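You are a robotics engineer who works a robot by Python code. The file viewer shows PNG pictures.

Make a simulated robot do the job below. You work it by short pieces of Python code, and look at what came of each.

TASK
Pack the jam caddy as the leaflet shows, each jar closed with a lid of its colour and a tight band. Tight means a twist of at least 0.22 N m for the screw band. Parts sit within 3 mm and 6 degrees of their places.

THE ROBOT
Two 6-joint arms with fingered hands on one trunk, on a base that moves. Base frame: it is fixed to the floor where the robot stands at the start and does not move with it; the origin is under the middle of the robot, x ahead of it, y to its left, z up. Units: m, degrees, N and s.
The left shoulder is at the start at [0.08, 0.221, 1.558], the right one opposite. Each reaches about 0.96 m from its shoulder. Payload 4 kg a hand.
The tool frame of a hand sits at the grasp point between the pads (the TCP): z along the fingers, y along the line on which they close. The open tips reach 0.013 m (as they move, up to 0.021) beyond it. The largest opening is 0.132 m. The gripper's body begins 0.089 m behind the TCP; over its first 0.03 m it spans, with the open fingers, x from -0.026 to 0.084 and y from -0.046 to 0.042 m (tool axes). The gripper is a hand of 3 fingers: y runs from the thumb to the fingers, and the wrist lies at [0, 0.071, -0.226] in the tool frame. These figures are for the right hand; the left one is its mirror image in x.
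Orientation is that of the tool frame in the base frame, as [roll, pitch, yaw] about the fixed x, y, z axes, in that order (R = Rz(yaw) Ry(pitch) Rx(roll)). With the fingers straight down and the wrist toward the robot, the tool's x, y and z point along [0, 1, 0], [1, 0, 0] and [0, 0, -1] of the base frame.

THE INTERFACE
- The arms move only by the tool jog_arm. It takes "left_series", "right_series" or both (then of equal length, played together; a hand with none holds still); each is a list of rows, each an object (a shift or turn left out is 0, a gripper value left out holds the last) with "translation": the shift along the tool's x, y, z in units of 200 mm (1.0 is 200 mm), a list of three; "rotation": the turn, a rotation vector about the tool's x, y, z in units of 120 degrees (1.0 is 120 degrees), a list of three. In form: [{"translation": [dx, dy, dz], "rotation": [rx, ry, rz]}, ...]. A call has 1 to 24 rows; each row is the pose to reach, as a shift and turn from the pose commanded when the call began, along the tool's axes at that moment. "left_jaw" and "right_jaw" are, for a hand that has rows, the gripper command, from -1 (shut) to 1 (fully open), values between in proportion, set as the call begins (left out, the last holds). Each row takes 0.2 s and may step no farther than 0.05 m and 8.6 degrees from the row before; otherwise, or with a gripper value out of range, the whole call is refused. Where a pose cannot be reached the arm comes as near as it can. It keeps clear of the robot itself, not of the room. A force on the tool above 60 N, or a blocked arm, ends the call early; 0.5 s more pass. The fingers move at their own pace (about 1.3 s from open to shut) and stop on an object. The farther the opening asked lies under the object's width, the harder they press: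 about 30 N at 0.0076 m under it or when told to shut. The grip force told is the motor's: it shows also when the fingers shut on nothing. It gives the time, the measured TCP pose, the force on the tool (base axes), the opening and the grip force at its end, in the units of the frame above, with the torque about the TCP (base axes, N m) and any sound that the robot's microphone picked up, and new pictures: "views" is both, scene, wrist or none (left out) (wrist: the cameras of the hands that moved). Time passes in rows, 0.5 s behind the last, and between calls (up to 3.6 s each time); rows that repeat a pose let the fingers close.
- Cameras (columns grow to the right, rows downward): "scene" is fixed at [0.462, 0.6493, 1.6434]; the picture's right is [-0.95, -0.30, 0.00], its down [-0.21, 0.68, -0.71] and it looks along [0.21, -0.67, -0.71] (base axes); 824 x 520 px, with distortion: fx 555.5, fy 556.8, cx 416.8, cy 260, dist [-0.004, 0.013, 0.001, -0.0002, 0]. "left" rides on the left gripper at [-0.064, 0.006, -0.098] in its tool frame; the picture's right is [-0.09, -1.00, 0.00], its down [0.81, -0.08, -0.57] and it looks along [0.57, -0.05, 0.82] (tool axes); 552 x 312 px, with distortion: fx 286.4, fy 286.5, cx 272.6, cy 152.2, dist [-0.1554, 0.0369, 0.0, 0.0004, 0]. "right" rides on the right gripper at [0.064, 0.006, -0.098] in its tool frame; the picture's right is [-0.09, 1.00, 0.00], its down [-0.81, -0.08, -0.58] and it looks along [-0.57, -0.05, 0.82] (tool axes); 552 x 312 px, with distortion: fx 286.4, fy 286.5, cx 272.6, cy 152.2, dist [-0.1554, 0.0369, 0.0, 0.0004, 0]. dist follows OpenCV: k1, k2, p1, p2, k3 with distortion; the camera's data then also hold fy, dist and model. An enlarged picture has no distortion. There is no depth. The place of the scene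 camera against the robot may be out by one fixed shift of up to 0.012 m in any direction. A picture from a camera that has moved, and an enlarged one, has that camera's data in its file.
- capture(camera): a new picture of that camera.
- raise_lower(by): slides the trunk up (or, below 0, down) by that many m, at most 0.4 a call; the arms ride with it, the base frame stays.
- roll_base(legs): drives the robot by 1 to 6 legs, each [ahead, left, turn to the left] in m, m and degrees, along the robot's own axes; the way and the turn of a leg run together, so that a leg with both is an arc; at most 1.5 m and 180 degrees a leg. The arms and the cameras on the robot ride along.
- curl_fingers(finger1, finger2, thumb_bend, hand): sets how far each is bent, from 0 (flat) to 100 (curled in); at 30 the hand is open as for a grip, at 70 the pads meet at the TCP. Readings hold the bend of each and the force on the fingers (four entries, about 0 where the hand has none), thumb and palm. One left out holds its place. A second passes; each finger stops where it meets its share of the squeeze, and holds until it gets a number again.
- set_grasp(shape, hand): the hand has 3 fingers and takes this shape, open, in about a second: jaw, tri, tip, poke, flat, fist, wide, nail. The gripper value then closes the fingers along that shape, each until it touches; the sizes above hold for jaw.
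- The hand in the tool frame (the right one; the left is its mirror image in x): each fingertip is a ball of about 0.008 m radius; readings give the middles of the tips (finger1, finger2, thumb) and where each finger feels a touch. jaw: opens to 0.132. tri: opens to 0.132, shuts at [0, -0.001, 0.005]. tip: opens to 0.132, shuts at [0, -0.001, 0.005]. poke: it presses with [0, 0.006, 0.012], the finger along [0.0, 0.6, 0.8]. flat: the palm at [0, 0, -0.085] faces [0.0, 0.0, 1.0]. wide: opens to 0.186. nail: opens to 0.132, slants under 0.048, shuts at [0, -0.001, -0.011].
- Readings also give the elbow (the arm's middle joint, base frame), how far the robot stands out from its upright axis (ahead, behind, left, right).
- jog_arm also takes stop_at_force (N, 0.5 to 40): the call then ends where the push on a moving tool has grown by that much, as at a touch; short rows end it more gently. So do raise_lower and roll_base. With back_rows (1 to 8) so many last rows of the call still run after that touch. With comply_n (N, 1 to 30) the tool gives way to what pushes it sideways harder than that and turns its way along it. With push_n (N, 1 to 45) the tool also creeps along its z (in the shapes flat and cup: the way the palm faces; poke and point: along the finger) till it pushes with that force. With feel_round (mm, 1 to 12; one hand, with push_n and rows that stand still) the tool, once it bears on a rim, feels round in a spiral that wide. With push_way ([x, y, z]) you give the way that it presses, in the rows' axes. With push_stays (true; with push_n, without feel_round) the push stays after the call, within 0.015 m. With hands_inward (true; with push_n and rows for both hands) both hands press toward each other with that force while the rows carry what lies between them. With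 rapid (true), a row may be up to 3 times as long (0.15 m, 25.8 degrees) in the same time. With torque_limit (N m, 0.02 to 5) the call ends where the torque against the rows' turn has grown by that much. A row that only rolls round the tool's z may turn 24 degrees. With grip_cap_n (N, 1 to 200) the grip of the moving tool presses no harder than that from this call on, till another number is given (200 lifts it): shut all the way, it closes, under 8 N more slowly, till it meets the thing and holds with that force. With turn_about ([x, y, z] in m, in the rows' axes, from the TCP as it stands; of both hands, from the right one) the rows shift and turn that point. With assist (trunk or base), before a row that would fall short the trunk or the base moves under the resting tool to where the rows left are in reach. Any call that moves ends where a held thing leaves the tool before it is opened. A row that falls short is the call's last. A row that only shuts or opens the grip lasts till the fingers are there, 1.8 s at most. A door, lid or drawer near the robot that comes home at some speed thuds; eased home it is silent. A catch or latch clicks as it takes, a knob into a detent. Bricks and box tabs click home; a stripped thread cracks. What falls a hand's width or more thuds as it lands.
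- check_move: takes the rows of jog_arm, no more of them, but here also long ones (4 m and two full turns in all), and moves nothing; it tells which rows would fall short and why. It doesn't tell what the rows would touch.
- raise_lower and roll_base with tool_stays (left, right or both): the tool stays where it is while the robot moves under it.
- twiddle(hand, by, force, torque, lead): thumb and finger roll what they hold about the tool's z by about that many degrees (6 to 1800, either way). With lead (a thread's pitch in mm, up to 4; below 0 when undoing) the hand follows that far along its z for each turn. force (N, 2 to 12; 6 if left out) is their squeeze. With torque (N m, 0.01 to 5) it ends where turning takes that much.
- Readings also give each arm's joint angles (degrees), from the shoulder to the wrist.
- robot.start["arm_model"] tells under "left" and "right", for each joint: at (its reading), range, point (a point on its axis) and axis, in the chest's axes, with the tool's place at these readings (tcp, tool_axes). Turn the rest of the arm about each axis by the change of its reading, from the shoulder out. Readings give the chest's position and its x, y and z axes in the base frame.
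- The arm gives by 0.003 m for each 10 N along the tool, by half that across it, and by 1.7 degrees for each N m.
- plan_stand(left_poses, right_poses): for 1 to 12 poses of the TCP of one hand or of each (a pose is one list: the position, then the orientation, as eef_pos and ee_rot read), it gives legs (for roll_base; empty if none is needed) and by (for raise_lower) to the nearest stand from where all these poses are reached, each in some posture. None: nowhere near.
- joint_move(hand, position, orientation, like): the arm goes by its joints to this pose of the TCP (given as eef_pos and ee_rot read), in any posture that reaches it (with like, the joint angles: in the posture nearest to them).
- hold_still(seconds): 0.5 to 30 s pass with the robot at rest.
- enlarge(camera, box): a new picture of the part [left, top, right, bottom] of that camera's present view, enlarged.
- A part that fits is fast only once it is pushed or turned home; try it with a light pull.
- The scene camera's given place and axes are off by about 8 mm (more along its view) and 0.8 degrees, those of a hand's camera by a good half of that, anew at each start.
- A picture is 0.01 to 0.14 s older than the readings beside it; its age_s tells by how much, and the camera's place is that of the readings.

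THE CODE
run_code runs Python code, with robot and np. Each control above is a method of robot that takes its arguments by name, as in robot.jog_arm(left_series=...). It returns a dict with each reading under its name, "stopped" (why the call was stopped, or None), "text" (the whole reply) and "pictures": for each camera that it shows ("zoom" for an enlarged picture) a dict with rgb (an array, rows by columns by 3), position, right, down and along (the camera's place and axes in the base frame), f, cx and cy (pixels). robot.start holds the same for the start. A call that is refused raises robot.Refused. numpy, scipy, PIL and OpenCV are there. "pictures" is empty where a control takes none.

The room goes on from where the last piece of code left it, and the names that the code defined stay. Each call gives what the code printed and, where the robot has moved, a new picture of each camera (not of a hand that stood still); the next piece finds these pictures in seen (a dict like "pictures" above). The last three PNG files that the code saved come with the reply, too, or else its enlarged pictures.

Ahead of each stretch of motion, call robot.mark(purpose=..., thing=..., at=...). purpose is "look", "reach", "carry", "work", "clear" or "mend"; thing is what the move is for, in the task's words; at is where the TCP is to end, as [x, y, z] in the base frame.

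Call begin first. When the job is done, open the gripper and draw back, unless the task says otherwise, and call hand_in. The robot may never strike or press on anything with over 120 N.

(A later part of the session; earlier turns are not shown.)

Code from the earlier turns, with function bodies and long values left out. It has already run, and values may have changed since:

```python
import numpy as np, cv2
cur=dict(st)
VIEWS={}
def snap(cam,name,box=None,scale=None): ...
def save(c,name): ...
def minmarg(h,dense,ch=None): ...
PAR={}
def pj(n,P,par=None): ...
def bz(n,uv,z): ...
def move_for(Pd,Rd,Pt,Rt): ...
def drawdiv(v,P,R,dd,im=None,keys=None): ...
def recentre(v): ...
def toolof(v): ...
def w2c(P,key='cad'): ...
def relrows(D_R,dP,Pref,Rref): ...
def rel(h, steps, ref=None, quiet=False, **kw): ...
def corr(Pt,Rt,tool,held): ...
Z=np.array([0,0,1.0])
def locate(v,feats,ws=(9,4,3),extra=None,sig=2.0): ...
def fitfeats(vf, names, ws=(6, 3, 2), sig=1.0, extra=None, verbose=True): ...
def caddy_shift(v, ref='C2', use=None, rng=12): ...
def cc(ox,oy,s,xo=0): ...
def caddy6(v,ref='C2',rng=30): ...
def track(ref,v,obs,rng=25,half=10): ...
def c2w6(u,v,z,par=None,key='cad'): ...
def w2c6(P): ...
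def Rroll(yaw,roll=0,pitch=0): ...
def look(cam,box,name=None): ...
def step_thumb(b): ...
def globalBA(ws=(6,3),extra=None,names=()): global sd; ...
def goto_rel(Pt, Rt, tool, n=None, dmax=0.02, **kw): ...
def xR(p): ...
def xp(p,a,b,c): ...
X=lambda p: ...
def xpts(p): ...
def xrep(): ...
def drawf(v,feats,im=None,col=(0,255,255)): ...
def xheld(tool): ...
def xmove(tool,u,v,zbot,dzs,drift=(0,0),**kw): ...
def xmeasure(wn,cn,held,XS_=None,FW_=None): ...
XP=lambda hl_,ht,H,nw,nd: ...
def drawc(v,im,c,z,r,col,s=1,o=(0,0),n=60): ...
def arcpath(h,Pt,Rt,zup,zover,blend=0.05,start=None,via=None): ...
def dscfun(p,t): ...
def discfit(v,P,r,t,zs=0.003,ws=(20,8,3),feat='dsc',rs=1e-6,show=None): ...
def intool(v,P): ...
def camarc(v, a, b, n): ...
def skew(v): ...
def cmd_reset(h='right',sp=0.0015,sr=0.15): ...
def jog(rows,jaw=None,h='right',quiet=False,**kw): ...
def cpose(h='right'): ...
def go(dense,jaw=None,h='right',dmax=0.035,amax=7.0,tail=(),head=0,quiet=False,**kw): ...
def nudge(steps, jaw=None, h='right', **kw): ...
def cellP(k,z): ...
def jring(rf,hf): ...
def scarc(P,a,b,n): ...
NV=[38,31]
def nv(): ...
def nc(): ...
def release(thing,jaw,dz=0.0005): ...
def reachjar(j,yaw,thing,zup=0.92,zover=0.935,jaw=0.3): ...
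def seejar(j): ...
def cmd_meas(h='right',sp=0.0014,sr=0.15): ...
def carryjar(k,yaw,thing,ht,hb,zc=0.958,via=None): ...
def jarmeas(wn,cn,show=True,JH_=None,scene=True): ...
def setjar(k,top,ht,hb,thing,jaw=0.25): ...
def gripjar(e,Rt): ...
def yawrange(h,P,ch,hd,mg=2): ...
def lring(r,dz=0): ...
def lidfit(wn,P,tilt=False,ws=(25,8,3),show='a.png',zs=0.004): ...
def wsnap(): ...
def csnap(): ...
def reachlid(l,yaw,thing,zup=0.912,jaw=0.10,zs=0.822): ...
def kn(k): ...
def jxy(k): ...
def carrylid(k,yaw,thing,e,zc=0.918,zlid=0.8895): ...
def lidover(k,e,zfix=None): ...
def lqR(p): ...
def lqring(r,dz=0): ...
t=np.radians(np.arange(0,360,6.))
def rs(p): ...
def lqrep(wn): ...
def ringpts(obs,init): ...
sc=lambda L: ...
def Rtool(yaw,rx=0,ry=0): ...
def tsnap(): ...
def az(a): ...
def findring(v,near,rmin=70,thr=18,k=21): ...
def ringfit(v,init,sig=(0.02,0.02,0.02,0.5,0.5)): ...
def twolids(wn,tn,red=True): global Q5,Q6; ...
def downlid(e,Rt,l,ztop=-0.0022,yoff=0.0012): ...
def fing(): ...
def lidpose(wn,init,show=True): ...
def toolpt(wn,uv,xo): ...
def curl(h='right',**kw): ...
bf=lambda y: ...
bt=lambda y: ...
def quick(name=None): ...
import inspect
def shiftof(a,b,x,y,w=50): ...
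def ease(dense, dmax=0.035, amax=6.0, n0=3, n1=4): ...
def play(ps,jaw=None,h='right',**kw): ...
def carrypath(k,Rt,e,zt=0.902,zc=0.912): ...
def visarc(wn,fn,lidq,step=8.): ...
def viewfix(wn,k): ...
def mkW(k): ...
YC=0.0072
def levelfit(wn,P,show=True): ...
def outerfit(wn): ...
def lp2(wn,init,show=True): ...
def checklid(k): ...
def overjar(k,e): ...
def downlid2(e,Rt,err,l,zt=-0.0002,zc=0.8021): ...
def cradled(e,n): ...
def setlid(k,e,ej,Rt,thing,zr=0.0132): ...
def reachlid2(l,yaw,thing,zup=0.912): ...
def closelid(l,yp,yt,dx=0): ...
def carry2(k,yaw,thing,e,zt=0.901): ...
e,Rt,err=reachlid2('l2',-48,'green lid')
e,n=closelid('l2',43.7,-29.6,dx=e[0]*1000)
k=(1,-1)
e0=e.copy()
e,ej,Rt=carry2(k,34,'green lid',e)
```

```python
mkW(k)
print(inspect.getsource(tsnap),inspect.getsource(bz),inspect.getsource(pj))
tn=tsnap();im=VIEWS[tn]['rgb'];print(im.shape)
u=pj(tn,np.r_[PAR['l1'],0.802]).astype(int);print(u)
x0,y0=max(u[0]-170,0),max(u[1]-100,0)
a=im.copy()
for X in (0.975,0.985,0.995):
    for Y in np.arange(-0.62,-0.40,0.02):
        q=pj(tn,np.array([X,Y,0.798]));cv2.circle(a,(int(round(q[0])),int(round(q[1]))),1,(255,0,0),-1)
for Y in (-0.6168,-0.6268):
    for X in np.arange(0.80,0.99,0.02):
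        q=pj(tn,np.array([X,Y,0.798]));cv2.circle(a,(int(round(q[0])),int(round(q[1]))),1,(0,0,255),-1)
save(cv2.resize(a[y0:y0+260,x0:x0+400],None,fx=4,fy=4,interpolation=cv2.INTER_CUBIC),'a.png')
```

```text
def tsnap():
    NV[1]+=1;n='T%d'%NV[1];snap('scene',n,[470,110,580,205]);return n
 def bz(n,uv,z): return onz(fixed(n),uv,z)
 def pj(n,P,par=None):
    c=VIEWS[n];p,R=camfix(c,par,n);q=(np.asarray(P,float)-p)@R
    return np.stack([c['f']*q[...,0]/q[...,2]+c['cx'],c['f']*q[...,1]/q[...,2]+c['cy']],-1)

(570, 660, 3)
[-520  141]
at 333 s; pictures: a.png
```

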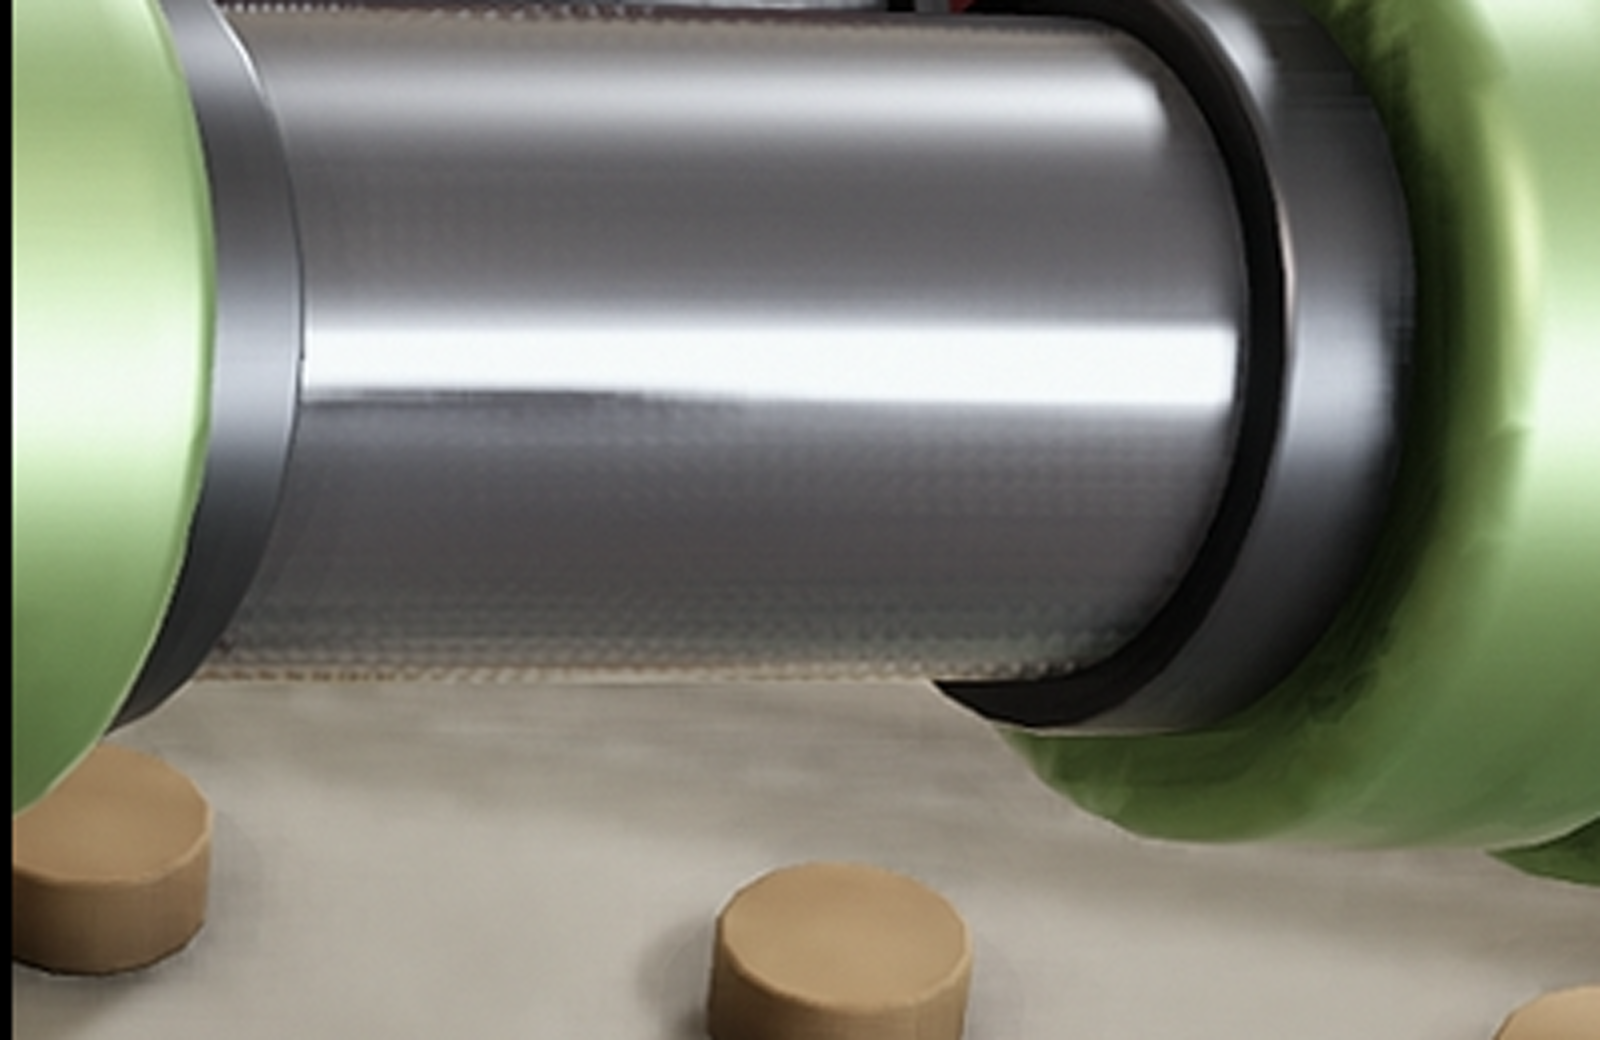

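```python
NV[1]+=1;tn='T%d'%NV[1];snap('scene',tn,[335,110,425,185]);im=VIEWS[tn]['rgb'];print(im.shape)
sc=3;a=cv2.resize(im,None,fx=sc,fy=sc,interpolation=cv2.INTER_CUBIC)
def dot(P,c):
    q=(pj(tn,np.array(P))+0.5)*sc-0.5;cv2.circle(a,(int(round(q[0])),int(round(q[1]))),2,c,-1)
for X in (0.975,0.985):
    for Y in np.arange(-0.62,-0.40,0.02): dot([X,Y,0.798],(255,0,0))
for Y in (-0.6168,-0.6268):
    for X in np.arange(0.80,0.99,0.02): dot([X,Y,0.798],(0,0,255))
for th in np.arange(0,6.28,0.2): dot([PAR['l1'][0]+0.0329*np.cos(th),PAR['l1'][1]+0.0329*np.sin(th),0.802],(0,255,255))
save(a,'a.png')
```

```text
(450, 540, 3)
at 333 s; pictures: a.png
```

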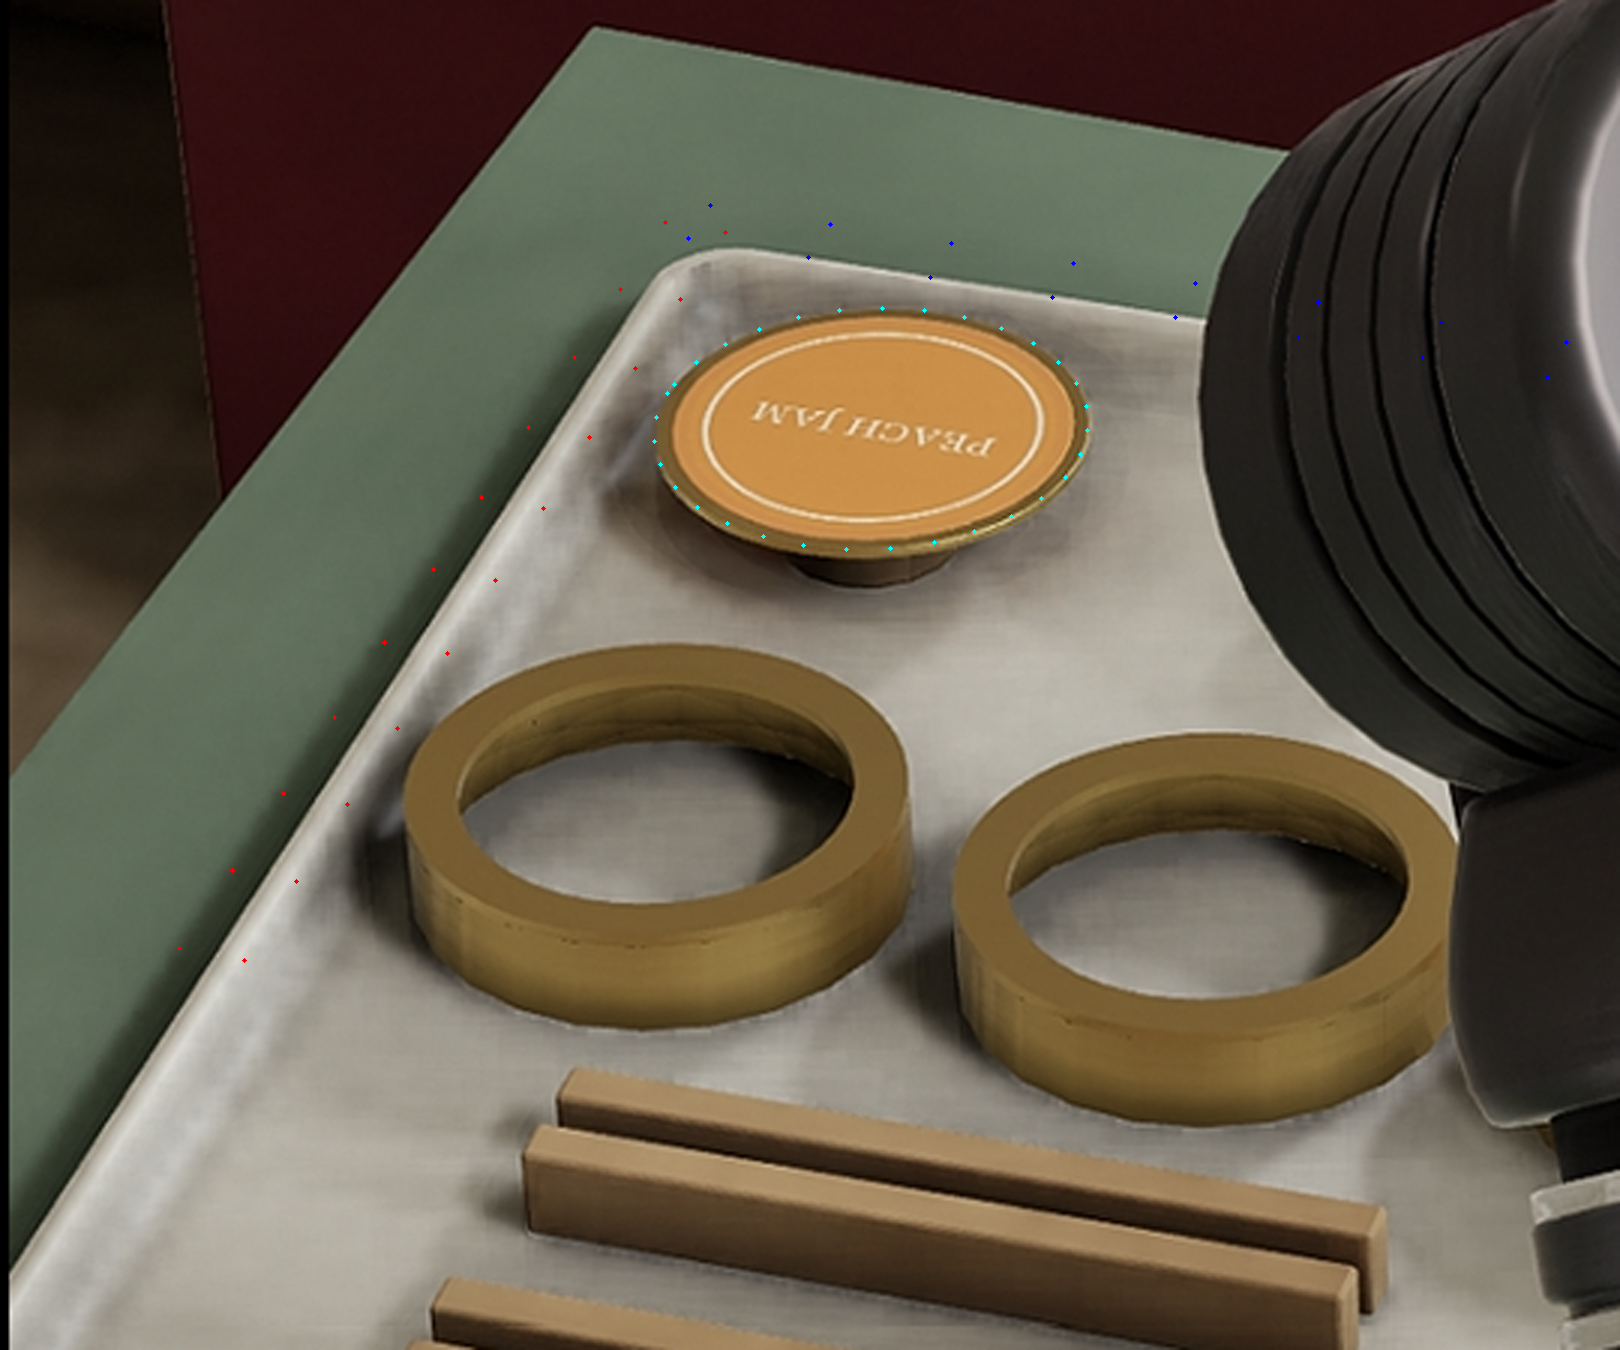

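```python
for i in range(NV[0]-26,NV[0]+1):
    print(i,np.round(toolof('WR%d'%i)[0],3),end=' | ')
```

```text
108 [ 0.599 -0.56   0.802] | 109 [ 0.599 -0.56   0.802] | 110 [0.579 0.096 0.9  ] | 111 [ 0.595 -0.56   0.848] | 112 [ 0.6   -0.56   0.803] | 113 [ 0.599 -0.559  0.802] | 114 [ 0.599 -0.559  0.801] | 115 [ 0.599 -0.559  0.801] | 116 [ 0.599 -0.559  0.801] | 117 [0.58  0.091 0.902] | 118 [0.579 0.092 0.893] | 119 [0.579 0.093 0.893] | 120 [ 0.771 -0.561  0.826] | 121 [ 0.769 -0.558  0.801] | 122 [ 0.769 -0.558  0.802] | 123 [ 0.769 -0.557  0.802] | 124 [ 0.769 -0.557  0.802] | 125 [0.662 0.082 0.901] | 126 [0.66  0.08  0.894] | 127 [0.66  0.08  0.894] | 128 [ 0.854 -0.559  0.823] | 129 [ 0.852 -0.559  0.802] | 130 [ 0.852 -0.559  0.802] | 131 [ 0.852 -0.559  0.802] | 132 [ 0.642 -0.082  0.902] | 133 [ 0.642 -0.081  0.894] | 134 [ 0.642 -0.081  0.894] |
at 333 s; pictures: none, as the robot has not moved
```

```python
out=[]
for v in ('WR128','WR129'):
    a=VIEWS[v]['rgb'].copy()
    for Y,zz,c in ((-0.6168,0.798,(0,0,255)),(-0.6118,0.798,(255,0,0)),(-0.6218,0.798,(255,255,0)),(-0.6118,0.786,(0,255,0))):
        for X in np.arange(0.78,0.93,0.005):
            q=pj(v,np.array([X,Y,zz]));cv2.circle(a,(int(round(q[0])),int(round(q[1]))),2,c,-1)
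    out.append(a[:450,800:1656])
save(cv2.resize(np.vstack(out),None,fx=1.5,fy=1.5,interpolation=cv2.INTER_CUBIC),'a.png')
```

```text
at 333 s; pictures: a.png
```

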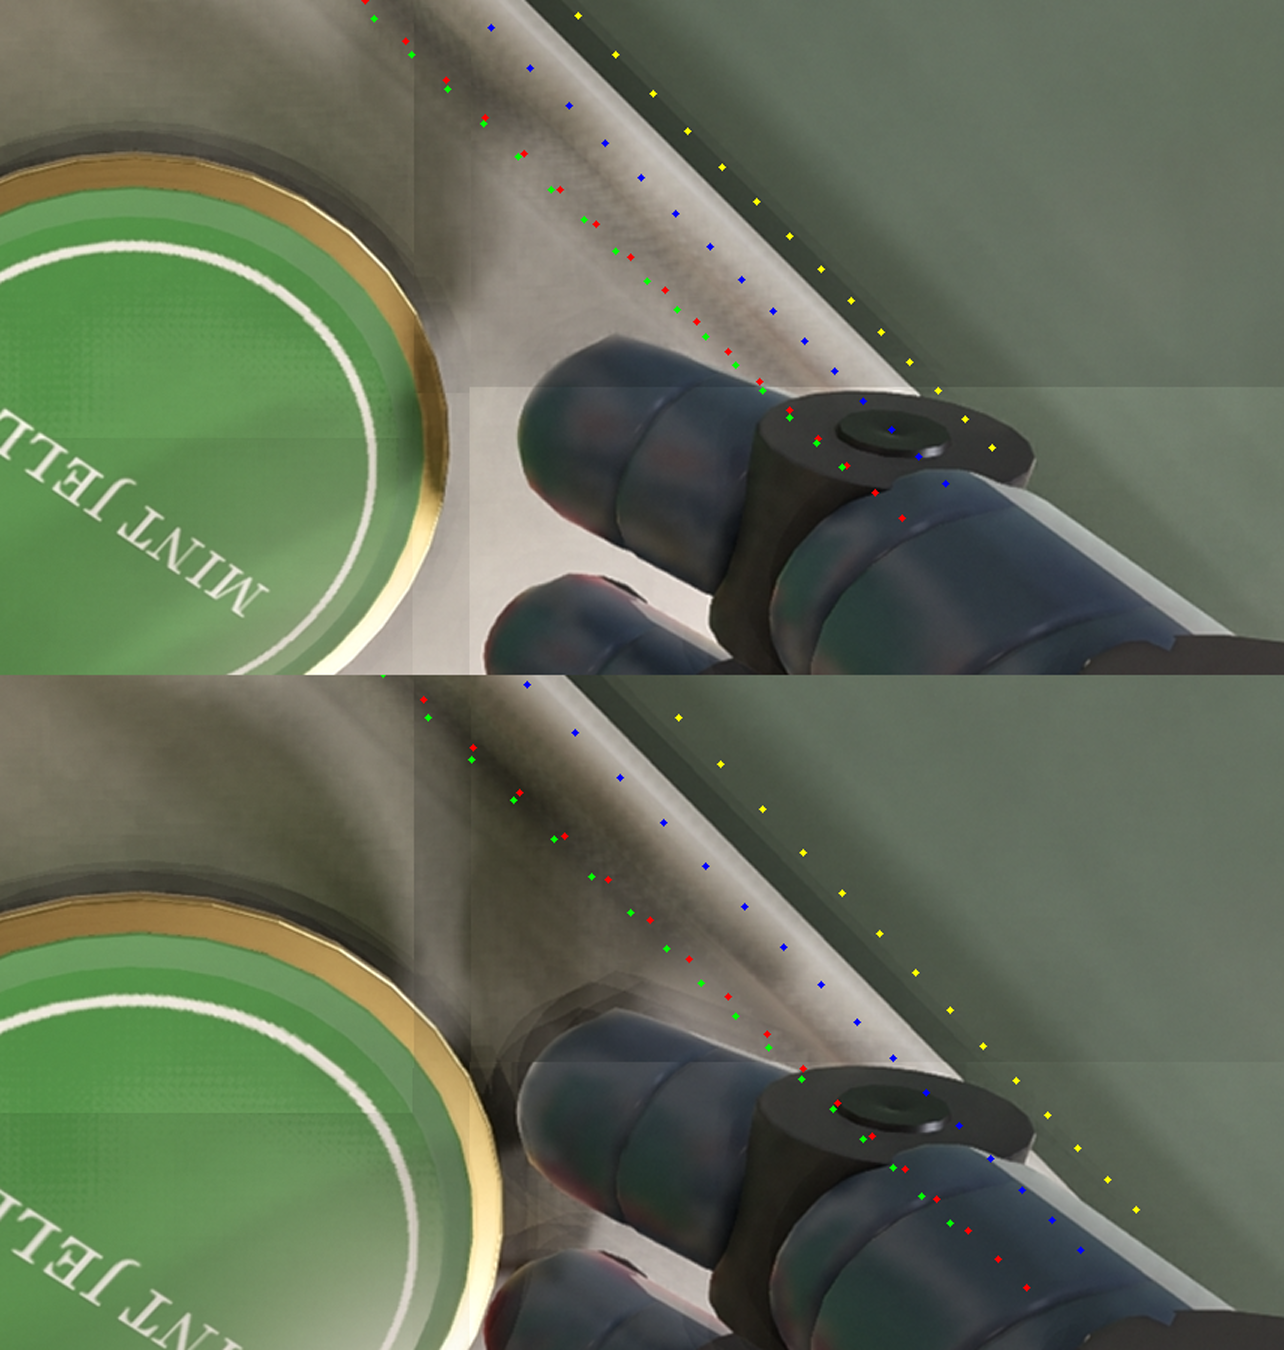

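```python
def reachlid3(l,yaw,thing,xo,zup=0.912):
    Rt=Rtool(yaw,-0.3);Pt=np.r_[PAR[l],0.8022]-Rt@np.array([xo,YC,-0.0003])+Z*0.020
    P0,R0=cpose();f=float(np.clip((P0[1]+0.17)/(P0[1]-Pt[1]),0.15,0.6))
    dense=arcpath('right',Pt,Rt,zup,0.85,blend=0.025,start=(P0,R0),via=[(np.r_[P0[:2]+(Pt-P0)[:2]*f,zup],f)])
    m=minmarg('right',dense);print('margin',m);assert m>2
    robot.mark(purpose='reach',thing=thing,at=[float(x) for x in Pt-Z*0.020])
    play(ease(dense,dmax=0.044,amax=7.5,n0=2,n1=4))
    curl(finger1=bf(47.6),finger2=bf(47.3),thumb_bend=bt(-35.0))
    wn=wsnap();e=levelfit(wn,np.r_[PAR[l],0.8022],show=False);print('cmd-actual',np.round((cpose()[0]-toolof(wn)[0])*1000,1));return e,toolof(wn)[1],cpose()[0]-toolof(wn)[0]
e,Rt,err=reachlid3('l1',-51,'orange lid',0.002)
wn='WR%d'%NV[0];a=drawf(wn,{'Qw':t,'Qo':t})
def dots(a,v,Ps,c,r=2):
    for q in pj(v,np.array(Ps)): cv2.circle(a,(int(round(q[0])),int(round(q[1]))),r,c,-1)
dots(a,wn,[[X,-0.613,0.797] for X in np.arange(0.86,0.977,0.005)],(0,0,255))
dots(a,wn,[[0.976,Y,0.797] for Y in np.arange(-0.613,-0.5,0.005)],(0,0,255))
save(a,'a.png')
```

```text
margin 15.442603778803758
t 336.8 stop None
  right [0.9349, -0.5638, 0.8224] [179.9, 0.0, -51.0] F [-0.2, 0.6, -0.2] T [0.0, 0.01, 0.0] w 0.0658 g 0.1 q [74.1, 39.2, 0.0, 42.9, 35.5, -60.0, 116.2]
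t 337.6 stop None
  right [0.9351, -0.5637, 0.8223] [179.9, 0.0, -51.0] F [0.5, -0.6, -0.3] T [-0.04, -0.03, 0.0] w 0.069 g 0.0 q [74.1, 39.2, 0.0, 42.9, 35.5, -59.9, 116.2]
tips [ 48.   48.5 -35.3] [5.2 5.2 3.9] sum 83.6 forces [0.0, 0.1, 0.2, 0.0, 0.0, 0.0] touch 
[46.0, 46.0, 54.0]
lid [ 0.9324 -0.5699  0.8027] in tool [ 3.3  6.2 19.6]
cmd-actual [ 0.8  0.2 -0.2]
at 338 s; pictures: scene, right, a.png
```

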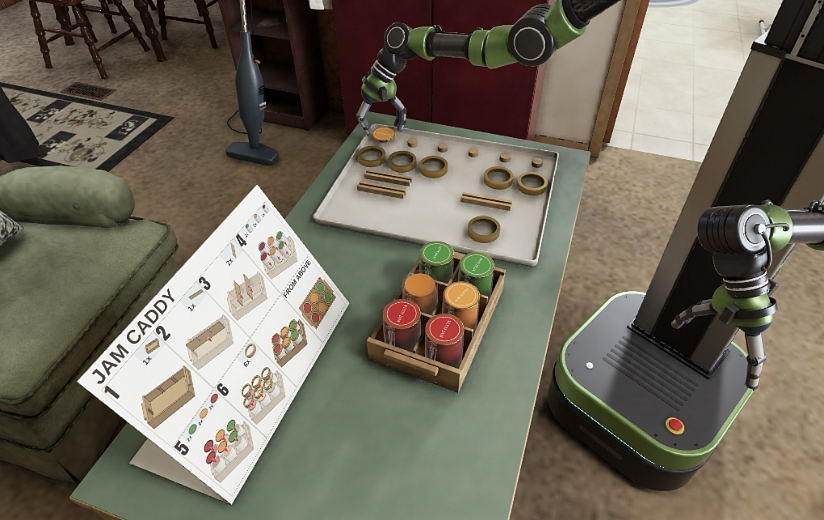

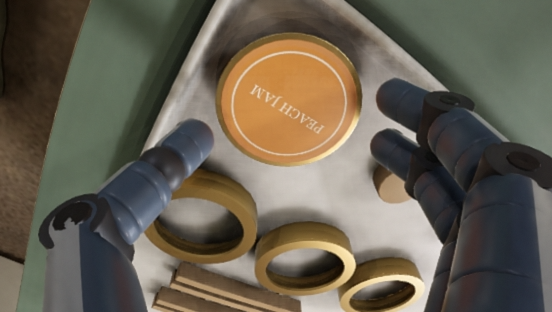

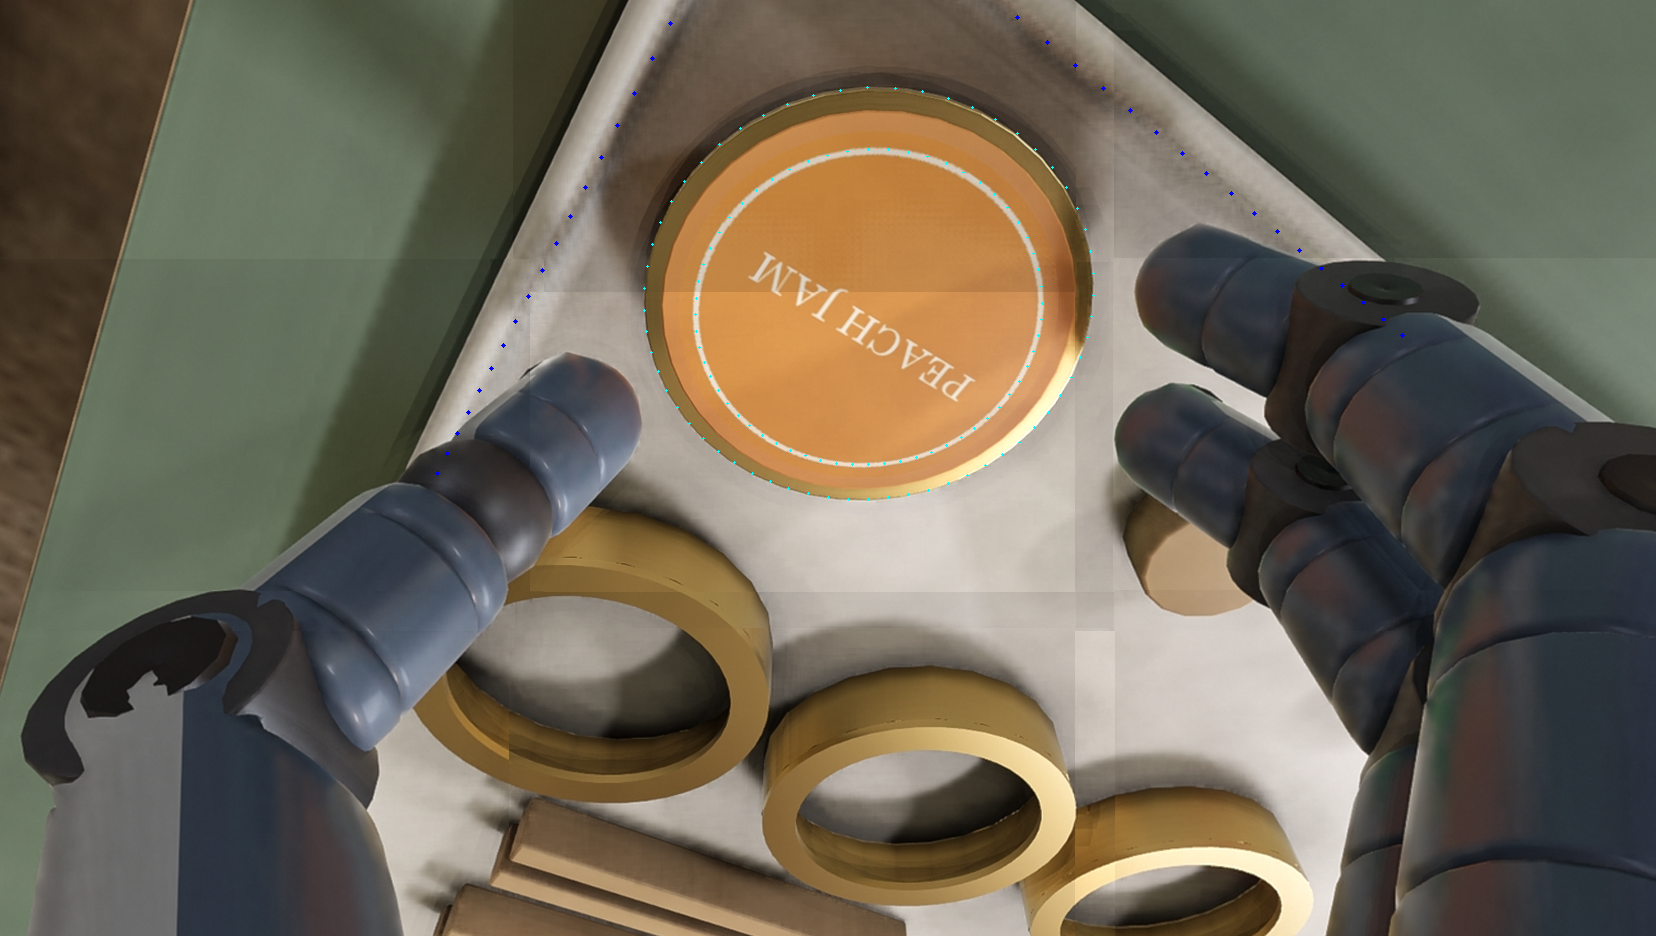

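```python
PAR['l1']=PAR['lq'][:2].copy()
d=Rt@np.array([e[0]-0.002,e[1]-0.0072,0])-0.7*err;d[2]=0;d*=0.8;print(np.round(d*1000,1))
nudge([d-Z*0.004,d-Z*0.008,d-Z*0.0095],stop_at_force=2)
wn=wsnap();e=levelfit(wn,np.r_[PAR['l1'],0.8024]);err=cpose()[0]-toolof(wn)[0];print(np.round(Rt.T@err*1000,1))
if abs(e[1]-0.0072)<0.0007 and 0.001<e[0]<0.003:
    dz=e[2]+0.0005
    nudge([-Z*dz*f for f in (0.35,0.65,0.87,1)],stop_at_force=2)
    wn=wsnap();e,n=lp2(wn,np.r_[PAR['l1'],0.8022,0,0]);fing()
```

```text
[ 0.8 -0.4  0. ]
t 338.8 stop None
  right [0.9372, -0.5635, 0.8097] [179.9, 0.0, -51.0] F [0.3, 0.3, -0.7] T [0.0, 0.0, 0.0] w 0.069 g 0.0 q [74.1, 40.8, 0.0, 37.9, 36.7, -57.2, 114.0]
lid [ 0.9325 -0.5701  0.8024] in tool [2.2 7.9 8. ]
[-0.1  0.6 -2.2]
at 339 s; pictures: scene, right, a.png
```

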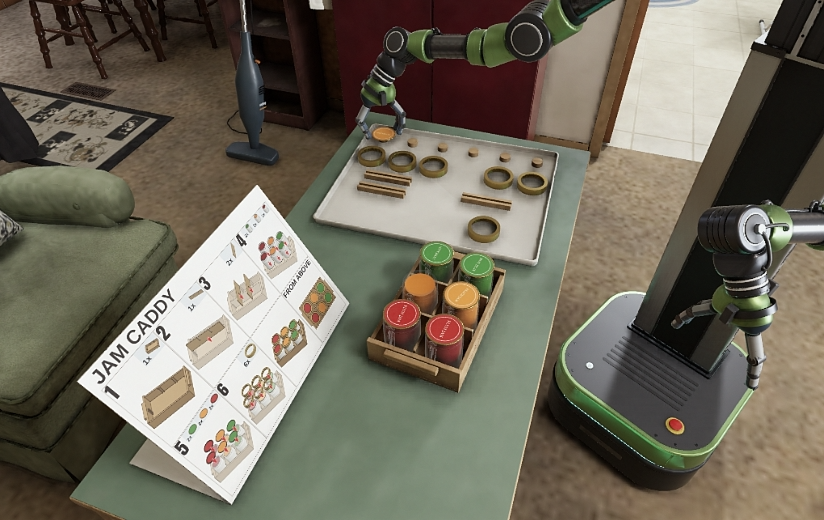

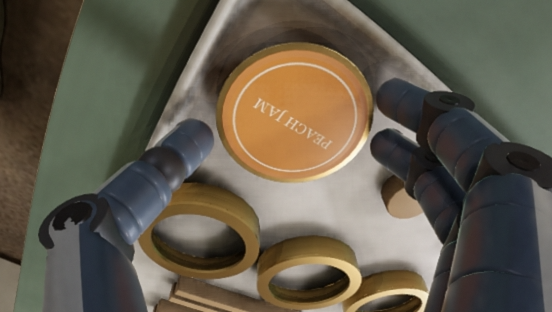

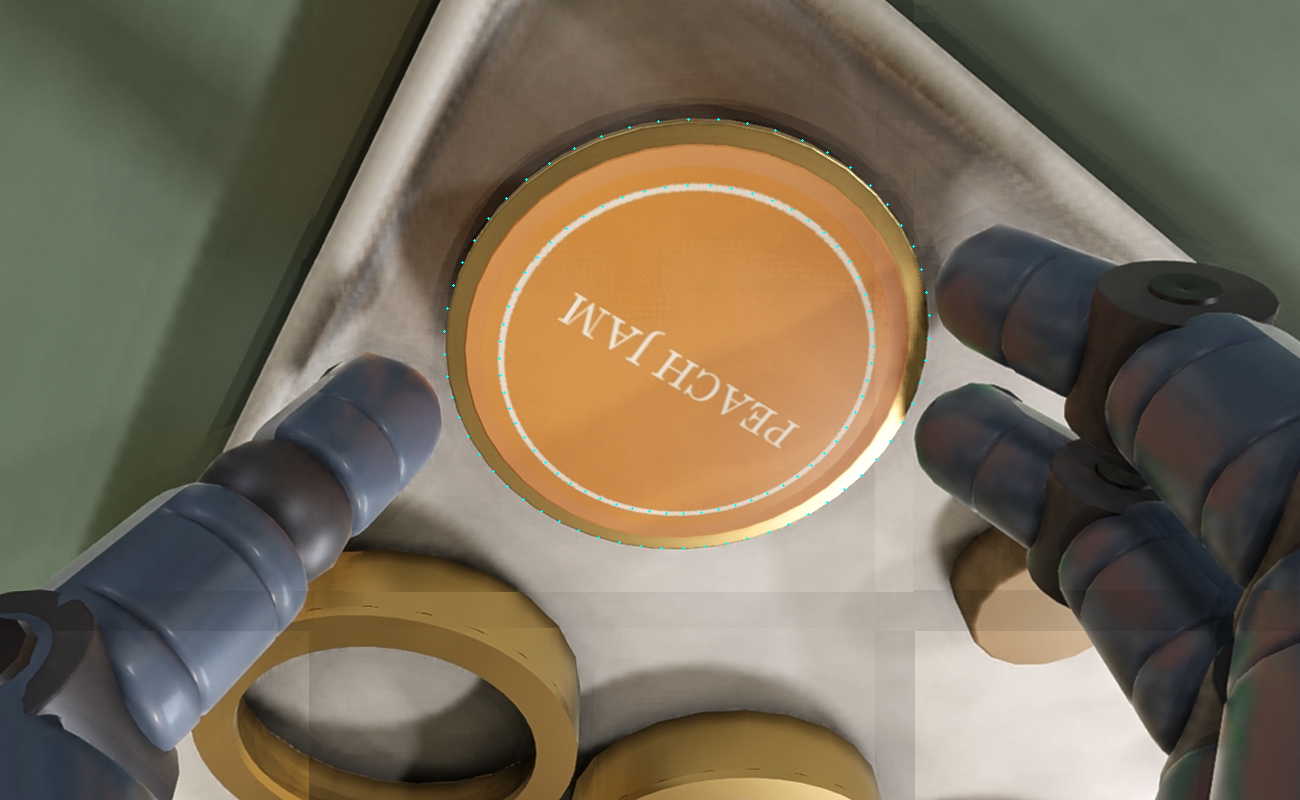

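```python
dz=0.009
nudge([-Z*dz*f for f in (0.35,0.65,0.87,1)],stop_at_force=2)
wn=wsnap();e,n=lp2(wn,np.r_[PAR['l1'],0.8022,0,0]);fing()
```

```text
t 339.9 stop None
  right [0.9376, -0.5638, 0.803] [179.9, 0.0, -51.0] F [0.2, 0.1, -0.4] T [-0.01, 0.01, 0.01] w 0.069 g 0.0 q [74.1, 41.7, 0.0, 34.8, 37.6, -55.5, 112.3]
lid in tool [1.7 7.3 0.2] tilt about x,y [-0.5 -0. ] top z at f1,f2,thumb [-0.1 -0.1  0.5] world [ 0.9328 -0.5696  0.8029]
tips [ 48.   48.5 -35.3] [5.2 5.2 3.9] sum 83.6 forces [0.0, 0.1, 0.0, 0.1, 0.1, 0.0] touch
at 340 s; pictures: scene, right, a.png
```

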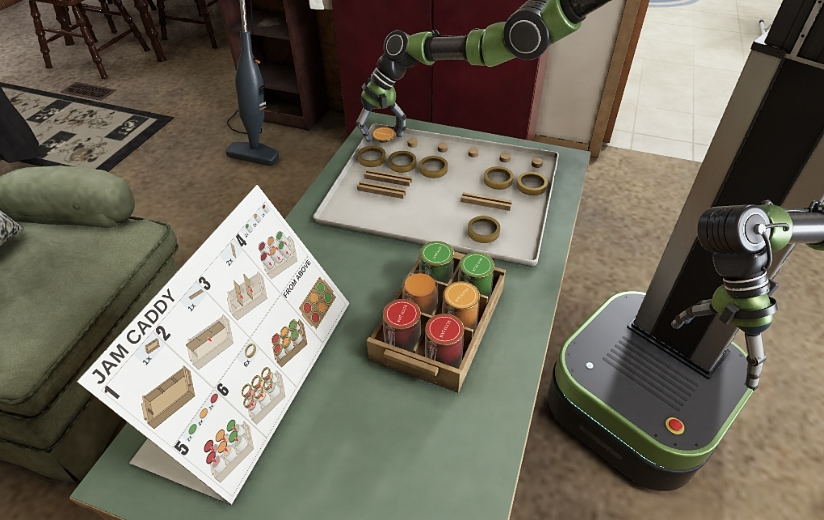

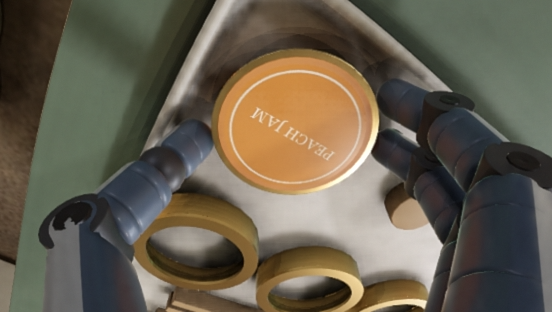

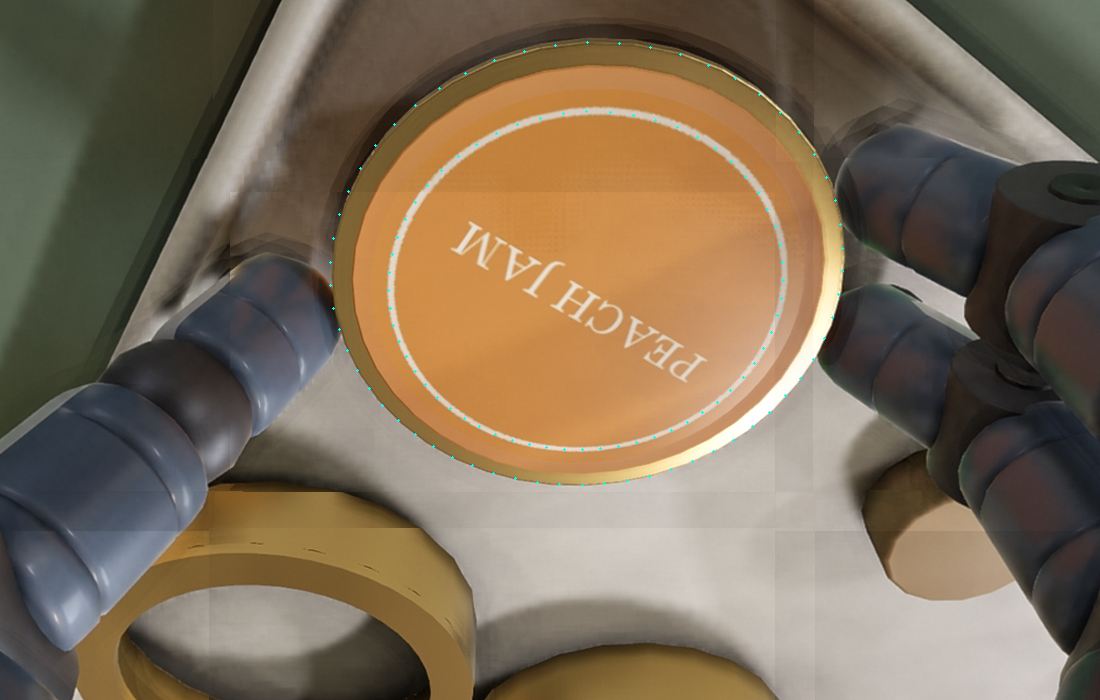

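```python
nudge([-Z*0.0011],stop_at_force=2)
wn=wsnap();e,n=lp2(wn,np.r_[PAR['l1'],0.8022,0,0]);fing()
if -0.0015<e[2]<-0.0002 and max(cur['right_finger forces'])<0.3: e,n=closelid('l1',45.7,-32.0,dx=e[0]*1000)
```

```text
t 340.5 stop None
  right [0.9374, -0.5634, 0.8021] [179.9, 0.0, -51.0] F [0.2, 0.3, 0.3] T [0.01, 0.02, 0.01] w 0.069 g 0.0 q [74.0, 41.8, 0.0, 34.5, 37.6, -55.3, 112.3]
lid in tool [ 2.6  8.1 -0.9] tilt about x,y [ 0.3 -0.1] top z at f1,f2,thumb [-0.8 -0.7 -1.1] world [ 0.933  -0.57    0.8025]
tips [ 48.   48.5 -35.3] [5.2 5.2 3.9] sum 83.6 forces [0.0, 0.0, 0.0, 0.0, 0.0, 0.0] touch 
t 341.3 stop None
  right [0.9376, -0.5633, 0.8022] [179.9, 0.0, -51.0] F [-0.7, -0.4, 0.2] T [-0.02, -0.02, 0.06] w 0.0684 g 0.1 q [74.0, 41.8, 0.0, 34.5, 37.6, -55.3, 112.3]
tips [ 48.   46.5 -33.5] [5.2 5.2 3.4] sum 80.8 forces [0.0, 0.0, 0.0, 0.0, 0.1, 0.0] touch 
[46.0, 47.0, 55.0]
lid in tool [ 2.7  8.4 -0.9] tilt about x,y [ 0.3 -0.2] top z at f1,f2,thumb [-0.8 -0.7 -1.1] world [ 0.9329 -0.5701  0.8026]
at 341 s; pictures: scene, a.png
```

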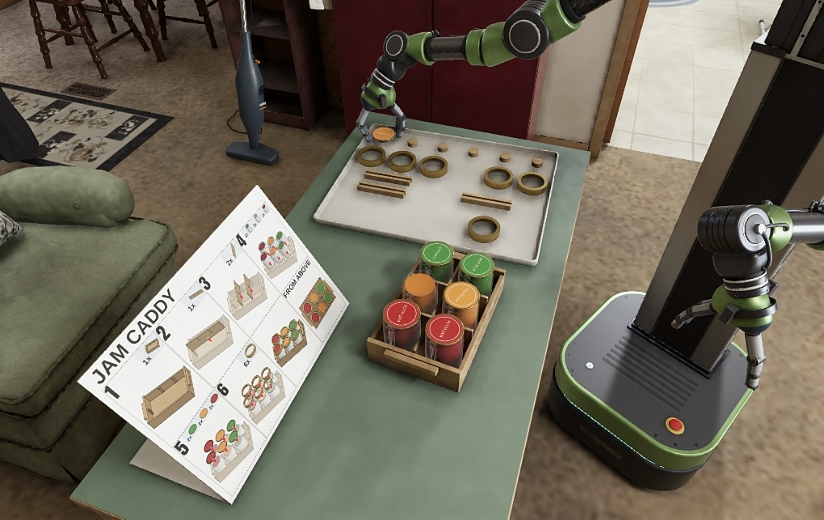

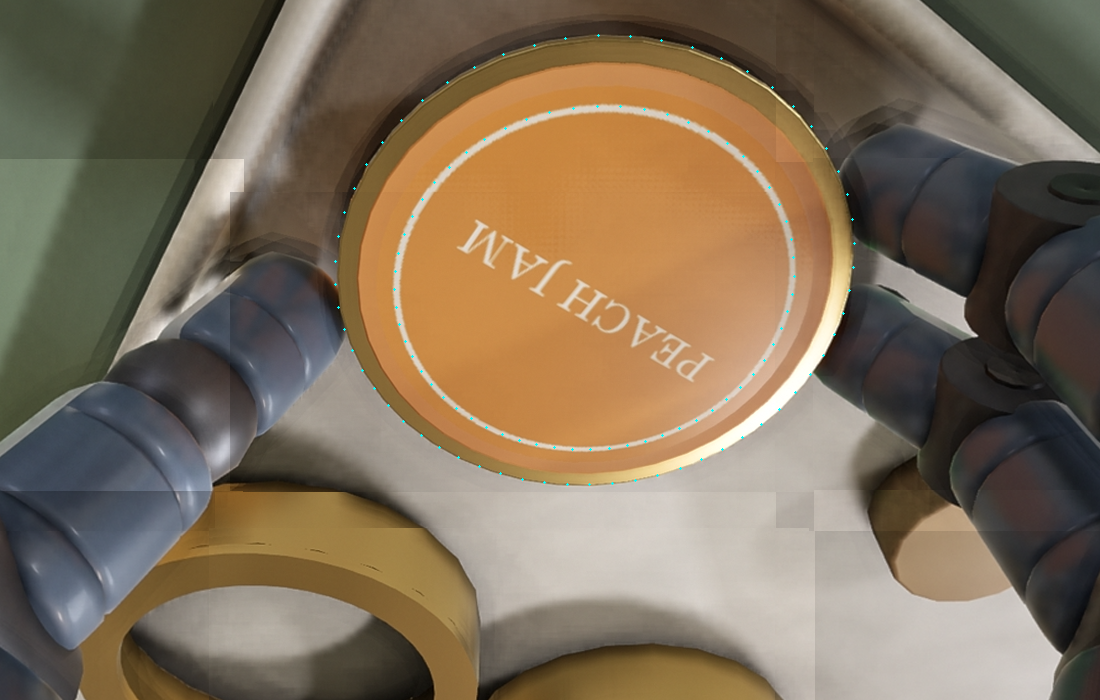

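```python
e,n=closelid('l1',43.9,-29.8,dx=1.8);print(cradled(e,n),cur['right_width'])
```

```text
t 342.2 stop None
  right [0.9376, -0.5633, 0.8021] [179.9, 0.0, -51.0] F [0.8, 0.5, -0.5] T [-0.02, -0.01, -0.01] w 0.0615 g 0.0 q [74.0, 41.8, 0.0, 34.5, 37.6, -55.3, 112.3]
tips [ 45.2  44.2 -31.4] [5.4 5.2 3.7] sum 76.1 forces [0.1, 0.1, 0.0, 0.1, 0.1, 0.0] touch 
[48.0, 48.0, 57.0]
lid in tool [ 1.7 10.  -3. ] tilt about x,y [-4.4 -2.8] top z at f1,f2,thumb [-5.8 -4.8 -0.4] world [ 0.9311 -0.5703  0.8046]
thumb to lid centre 41.4
True 0.0615
at 342 s; pictures: scene, right, a.png
```

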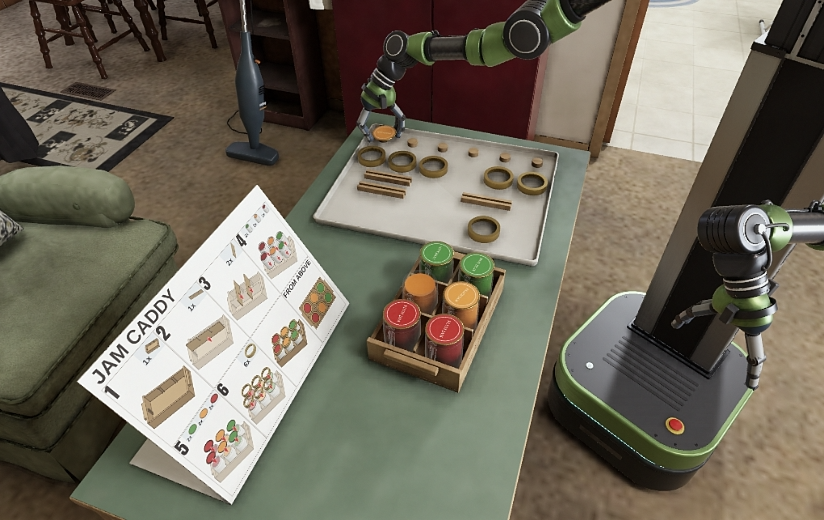

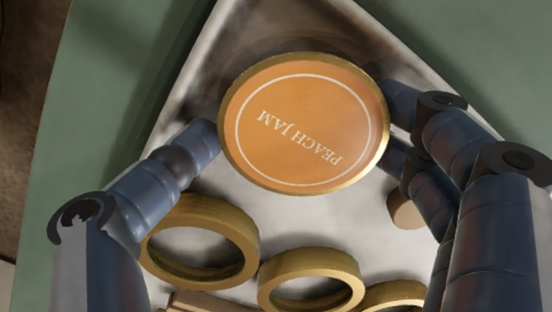

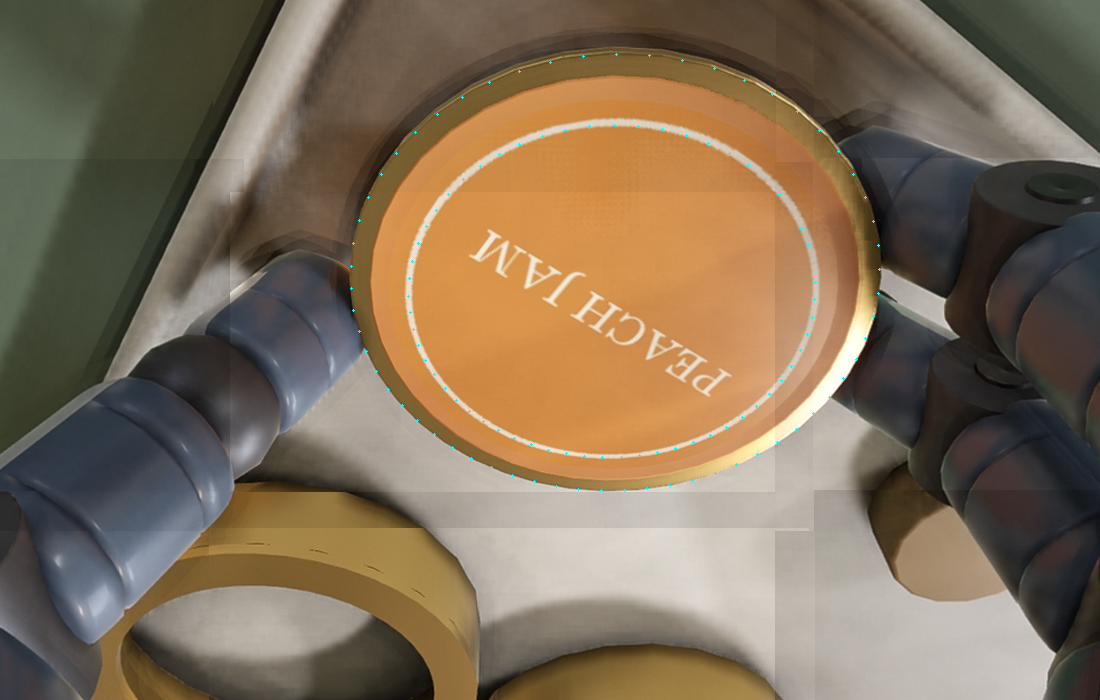

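```python
k=(1,0);e0=e.copy();e,ej,Rt=carry2(k,38.6,'orange lid',e)
if np.linalg.norm(e-e0)<0.002 and np.linalg.norm((ej-e)[:2])<0.003:
    ok=setlid(k,e,ej,Rt,'orange lid',zr=0.0138);print(ok)
```

```text
margin 20.903307314089872
22 rows
t 347.0 stop None
  right [0.6532, 0.0016, 0.8994] [179.9, 0.3, 38.7] F [-0.3, 0.3, 0.4] T [0.02, 0.03, -0.01] w 0.0617 g 0.2 q [15.1, 33.6, 0.0, 65.8, 39.6, -92.4, 102.0]
tips [ 45.2  44.2 -31.4] [5.4 5.2 3.7] sum 76.1 forces [0.1, 0.0, 0.0, 0.1, 0.2, 0.0] touch 
fit n 121 med 0.47 {}
lid in tool [ 2.1 10.2 -3.3] tilt about x,y [-3.5 -3.2] top z at f1,f2,thumb [-5.6 -4.5 -1.2] world [ 0.6609 -0.0057  0.9039]
jar mouth in tool [-0.5  9.3 20.1] verr [ 0.4 -0.1  0.3] ['WJ11', 'WJ-11', 'WJ-10', 'WJ1-1', 'WJ-1-1'] cmd-actual in tool [-0.9  0.  -0.2]
shift [-1.3 -0.4  0. ] 6.3
t 348.0 stop None
  right [0.6522, 0.0024, 0.894] [180.0, 0.3, 38.6] F [-1.0, -0.6, -0.2] T [0.0, 0.02, 0.02] w 0.0617 g 0.6 q [15.0, 33.4, 0.0, 65.0, 39.6, -91.5, 101.5]
fit n 122 med 0.51 {}
lid in tool [ 2.1 10.3 -3.2] tilt about x,y [-3.6 -2.8] top z at f1,f2,thumb [-5.5 -4.5 -1. ] world [ 0.6592 -0.0054  0.897 ]
jar mouth in tool [ 0.6 10.6 13.3] verr [ 0.5 -0.6 -0.5] ['WJ11', 'WJ-11', 'WJ-10', 'WJ1-1', 'WJ-1-1'] cmd-actual in tool [-1.6  1.   0.4]
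t 348.9 stop None
  right [0.6526, 0.0025, 0.8942] [180.0, 0.2, 38.6] F [-0.1, 0.5, 0.2] T [0.04, -0.01, 0.0] w 0.0648 g 0.1 q [15.0, 33.5, 0.0, 64.9, 39.6, -91.5, 101.5]
tips [ 48.6  48.9 -31.4] [6.4 6.3 3.7] sum 80.2 forces [0.0, 0.0, 0.0, 0.1, 0.0, 0.0] touch 
[45.0, 45.0, 57.0]
fit n 123 med 0.51 {}
fit n 89 med 0.41 {'lq': [0.05, 0.05, 0.1, 3.32, 3.51]}
lid off jar [ 0.3 -0.5] z 0.883 tilt [-0.1  0.4]
True
at 349 s; pictures: scene, right, a.png, b.png
```

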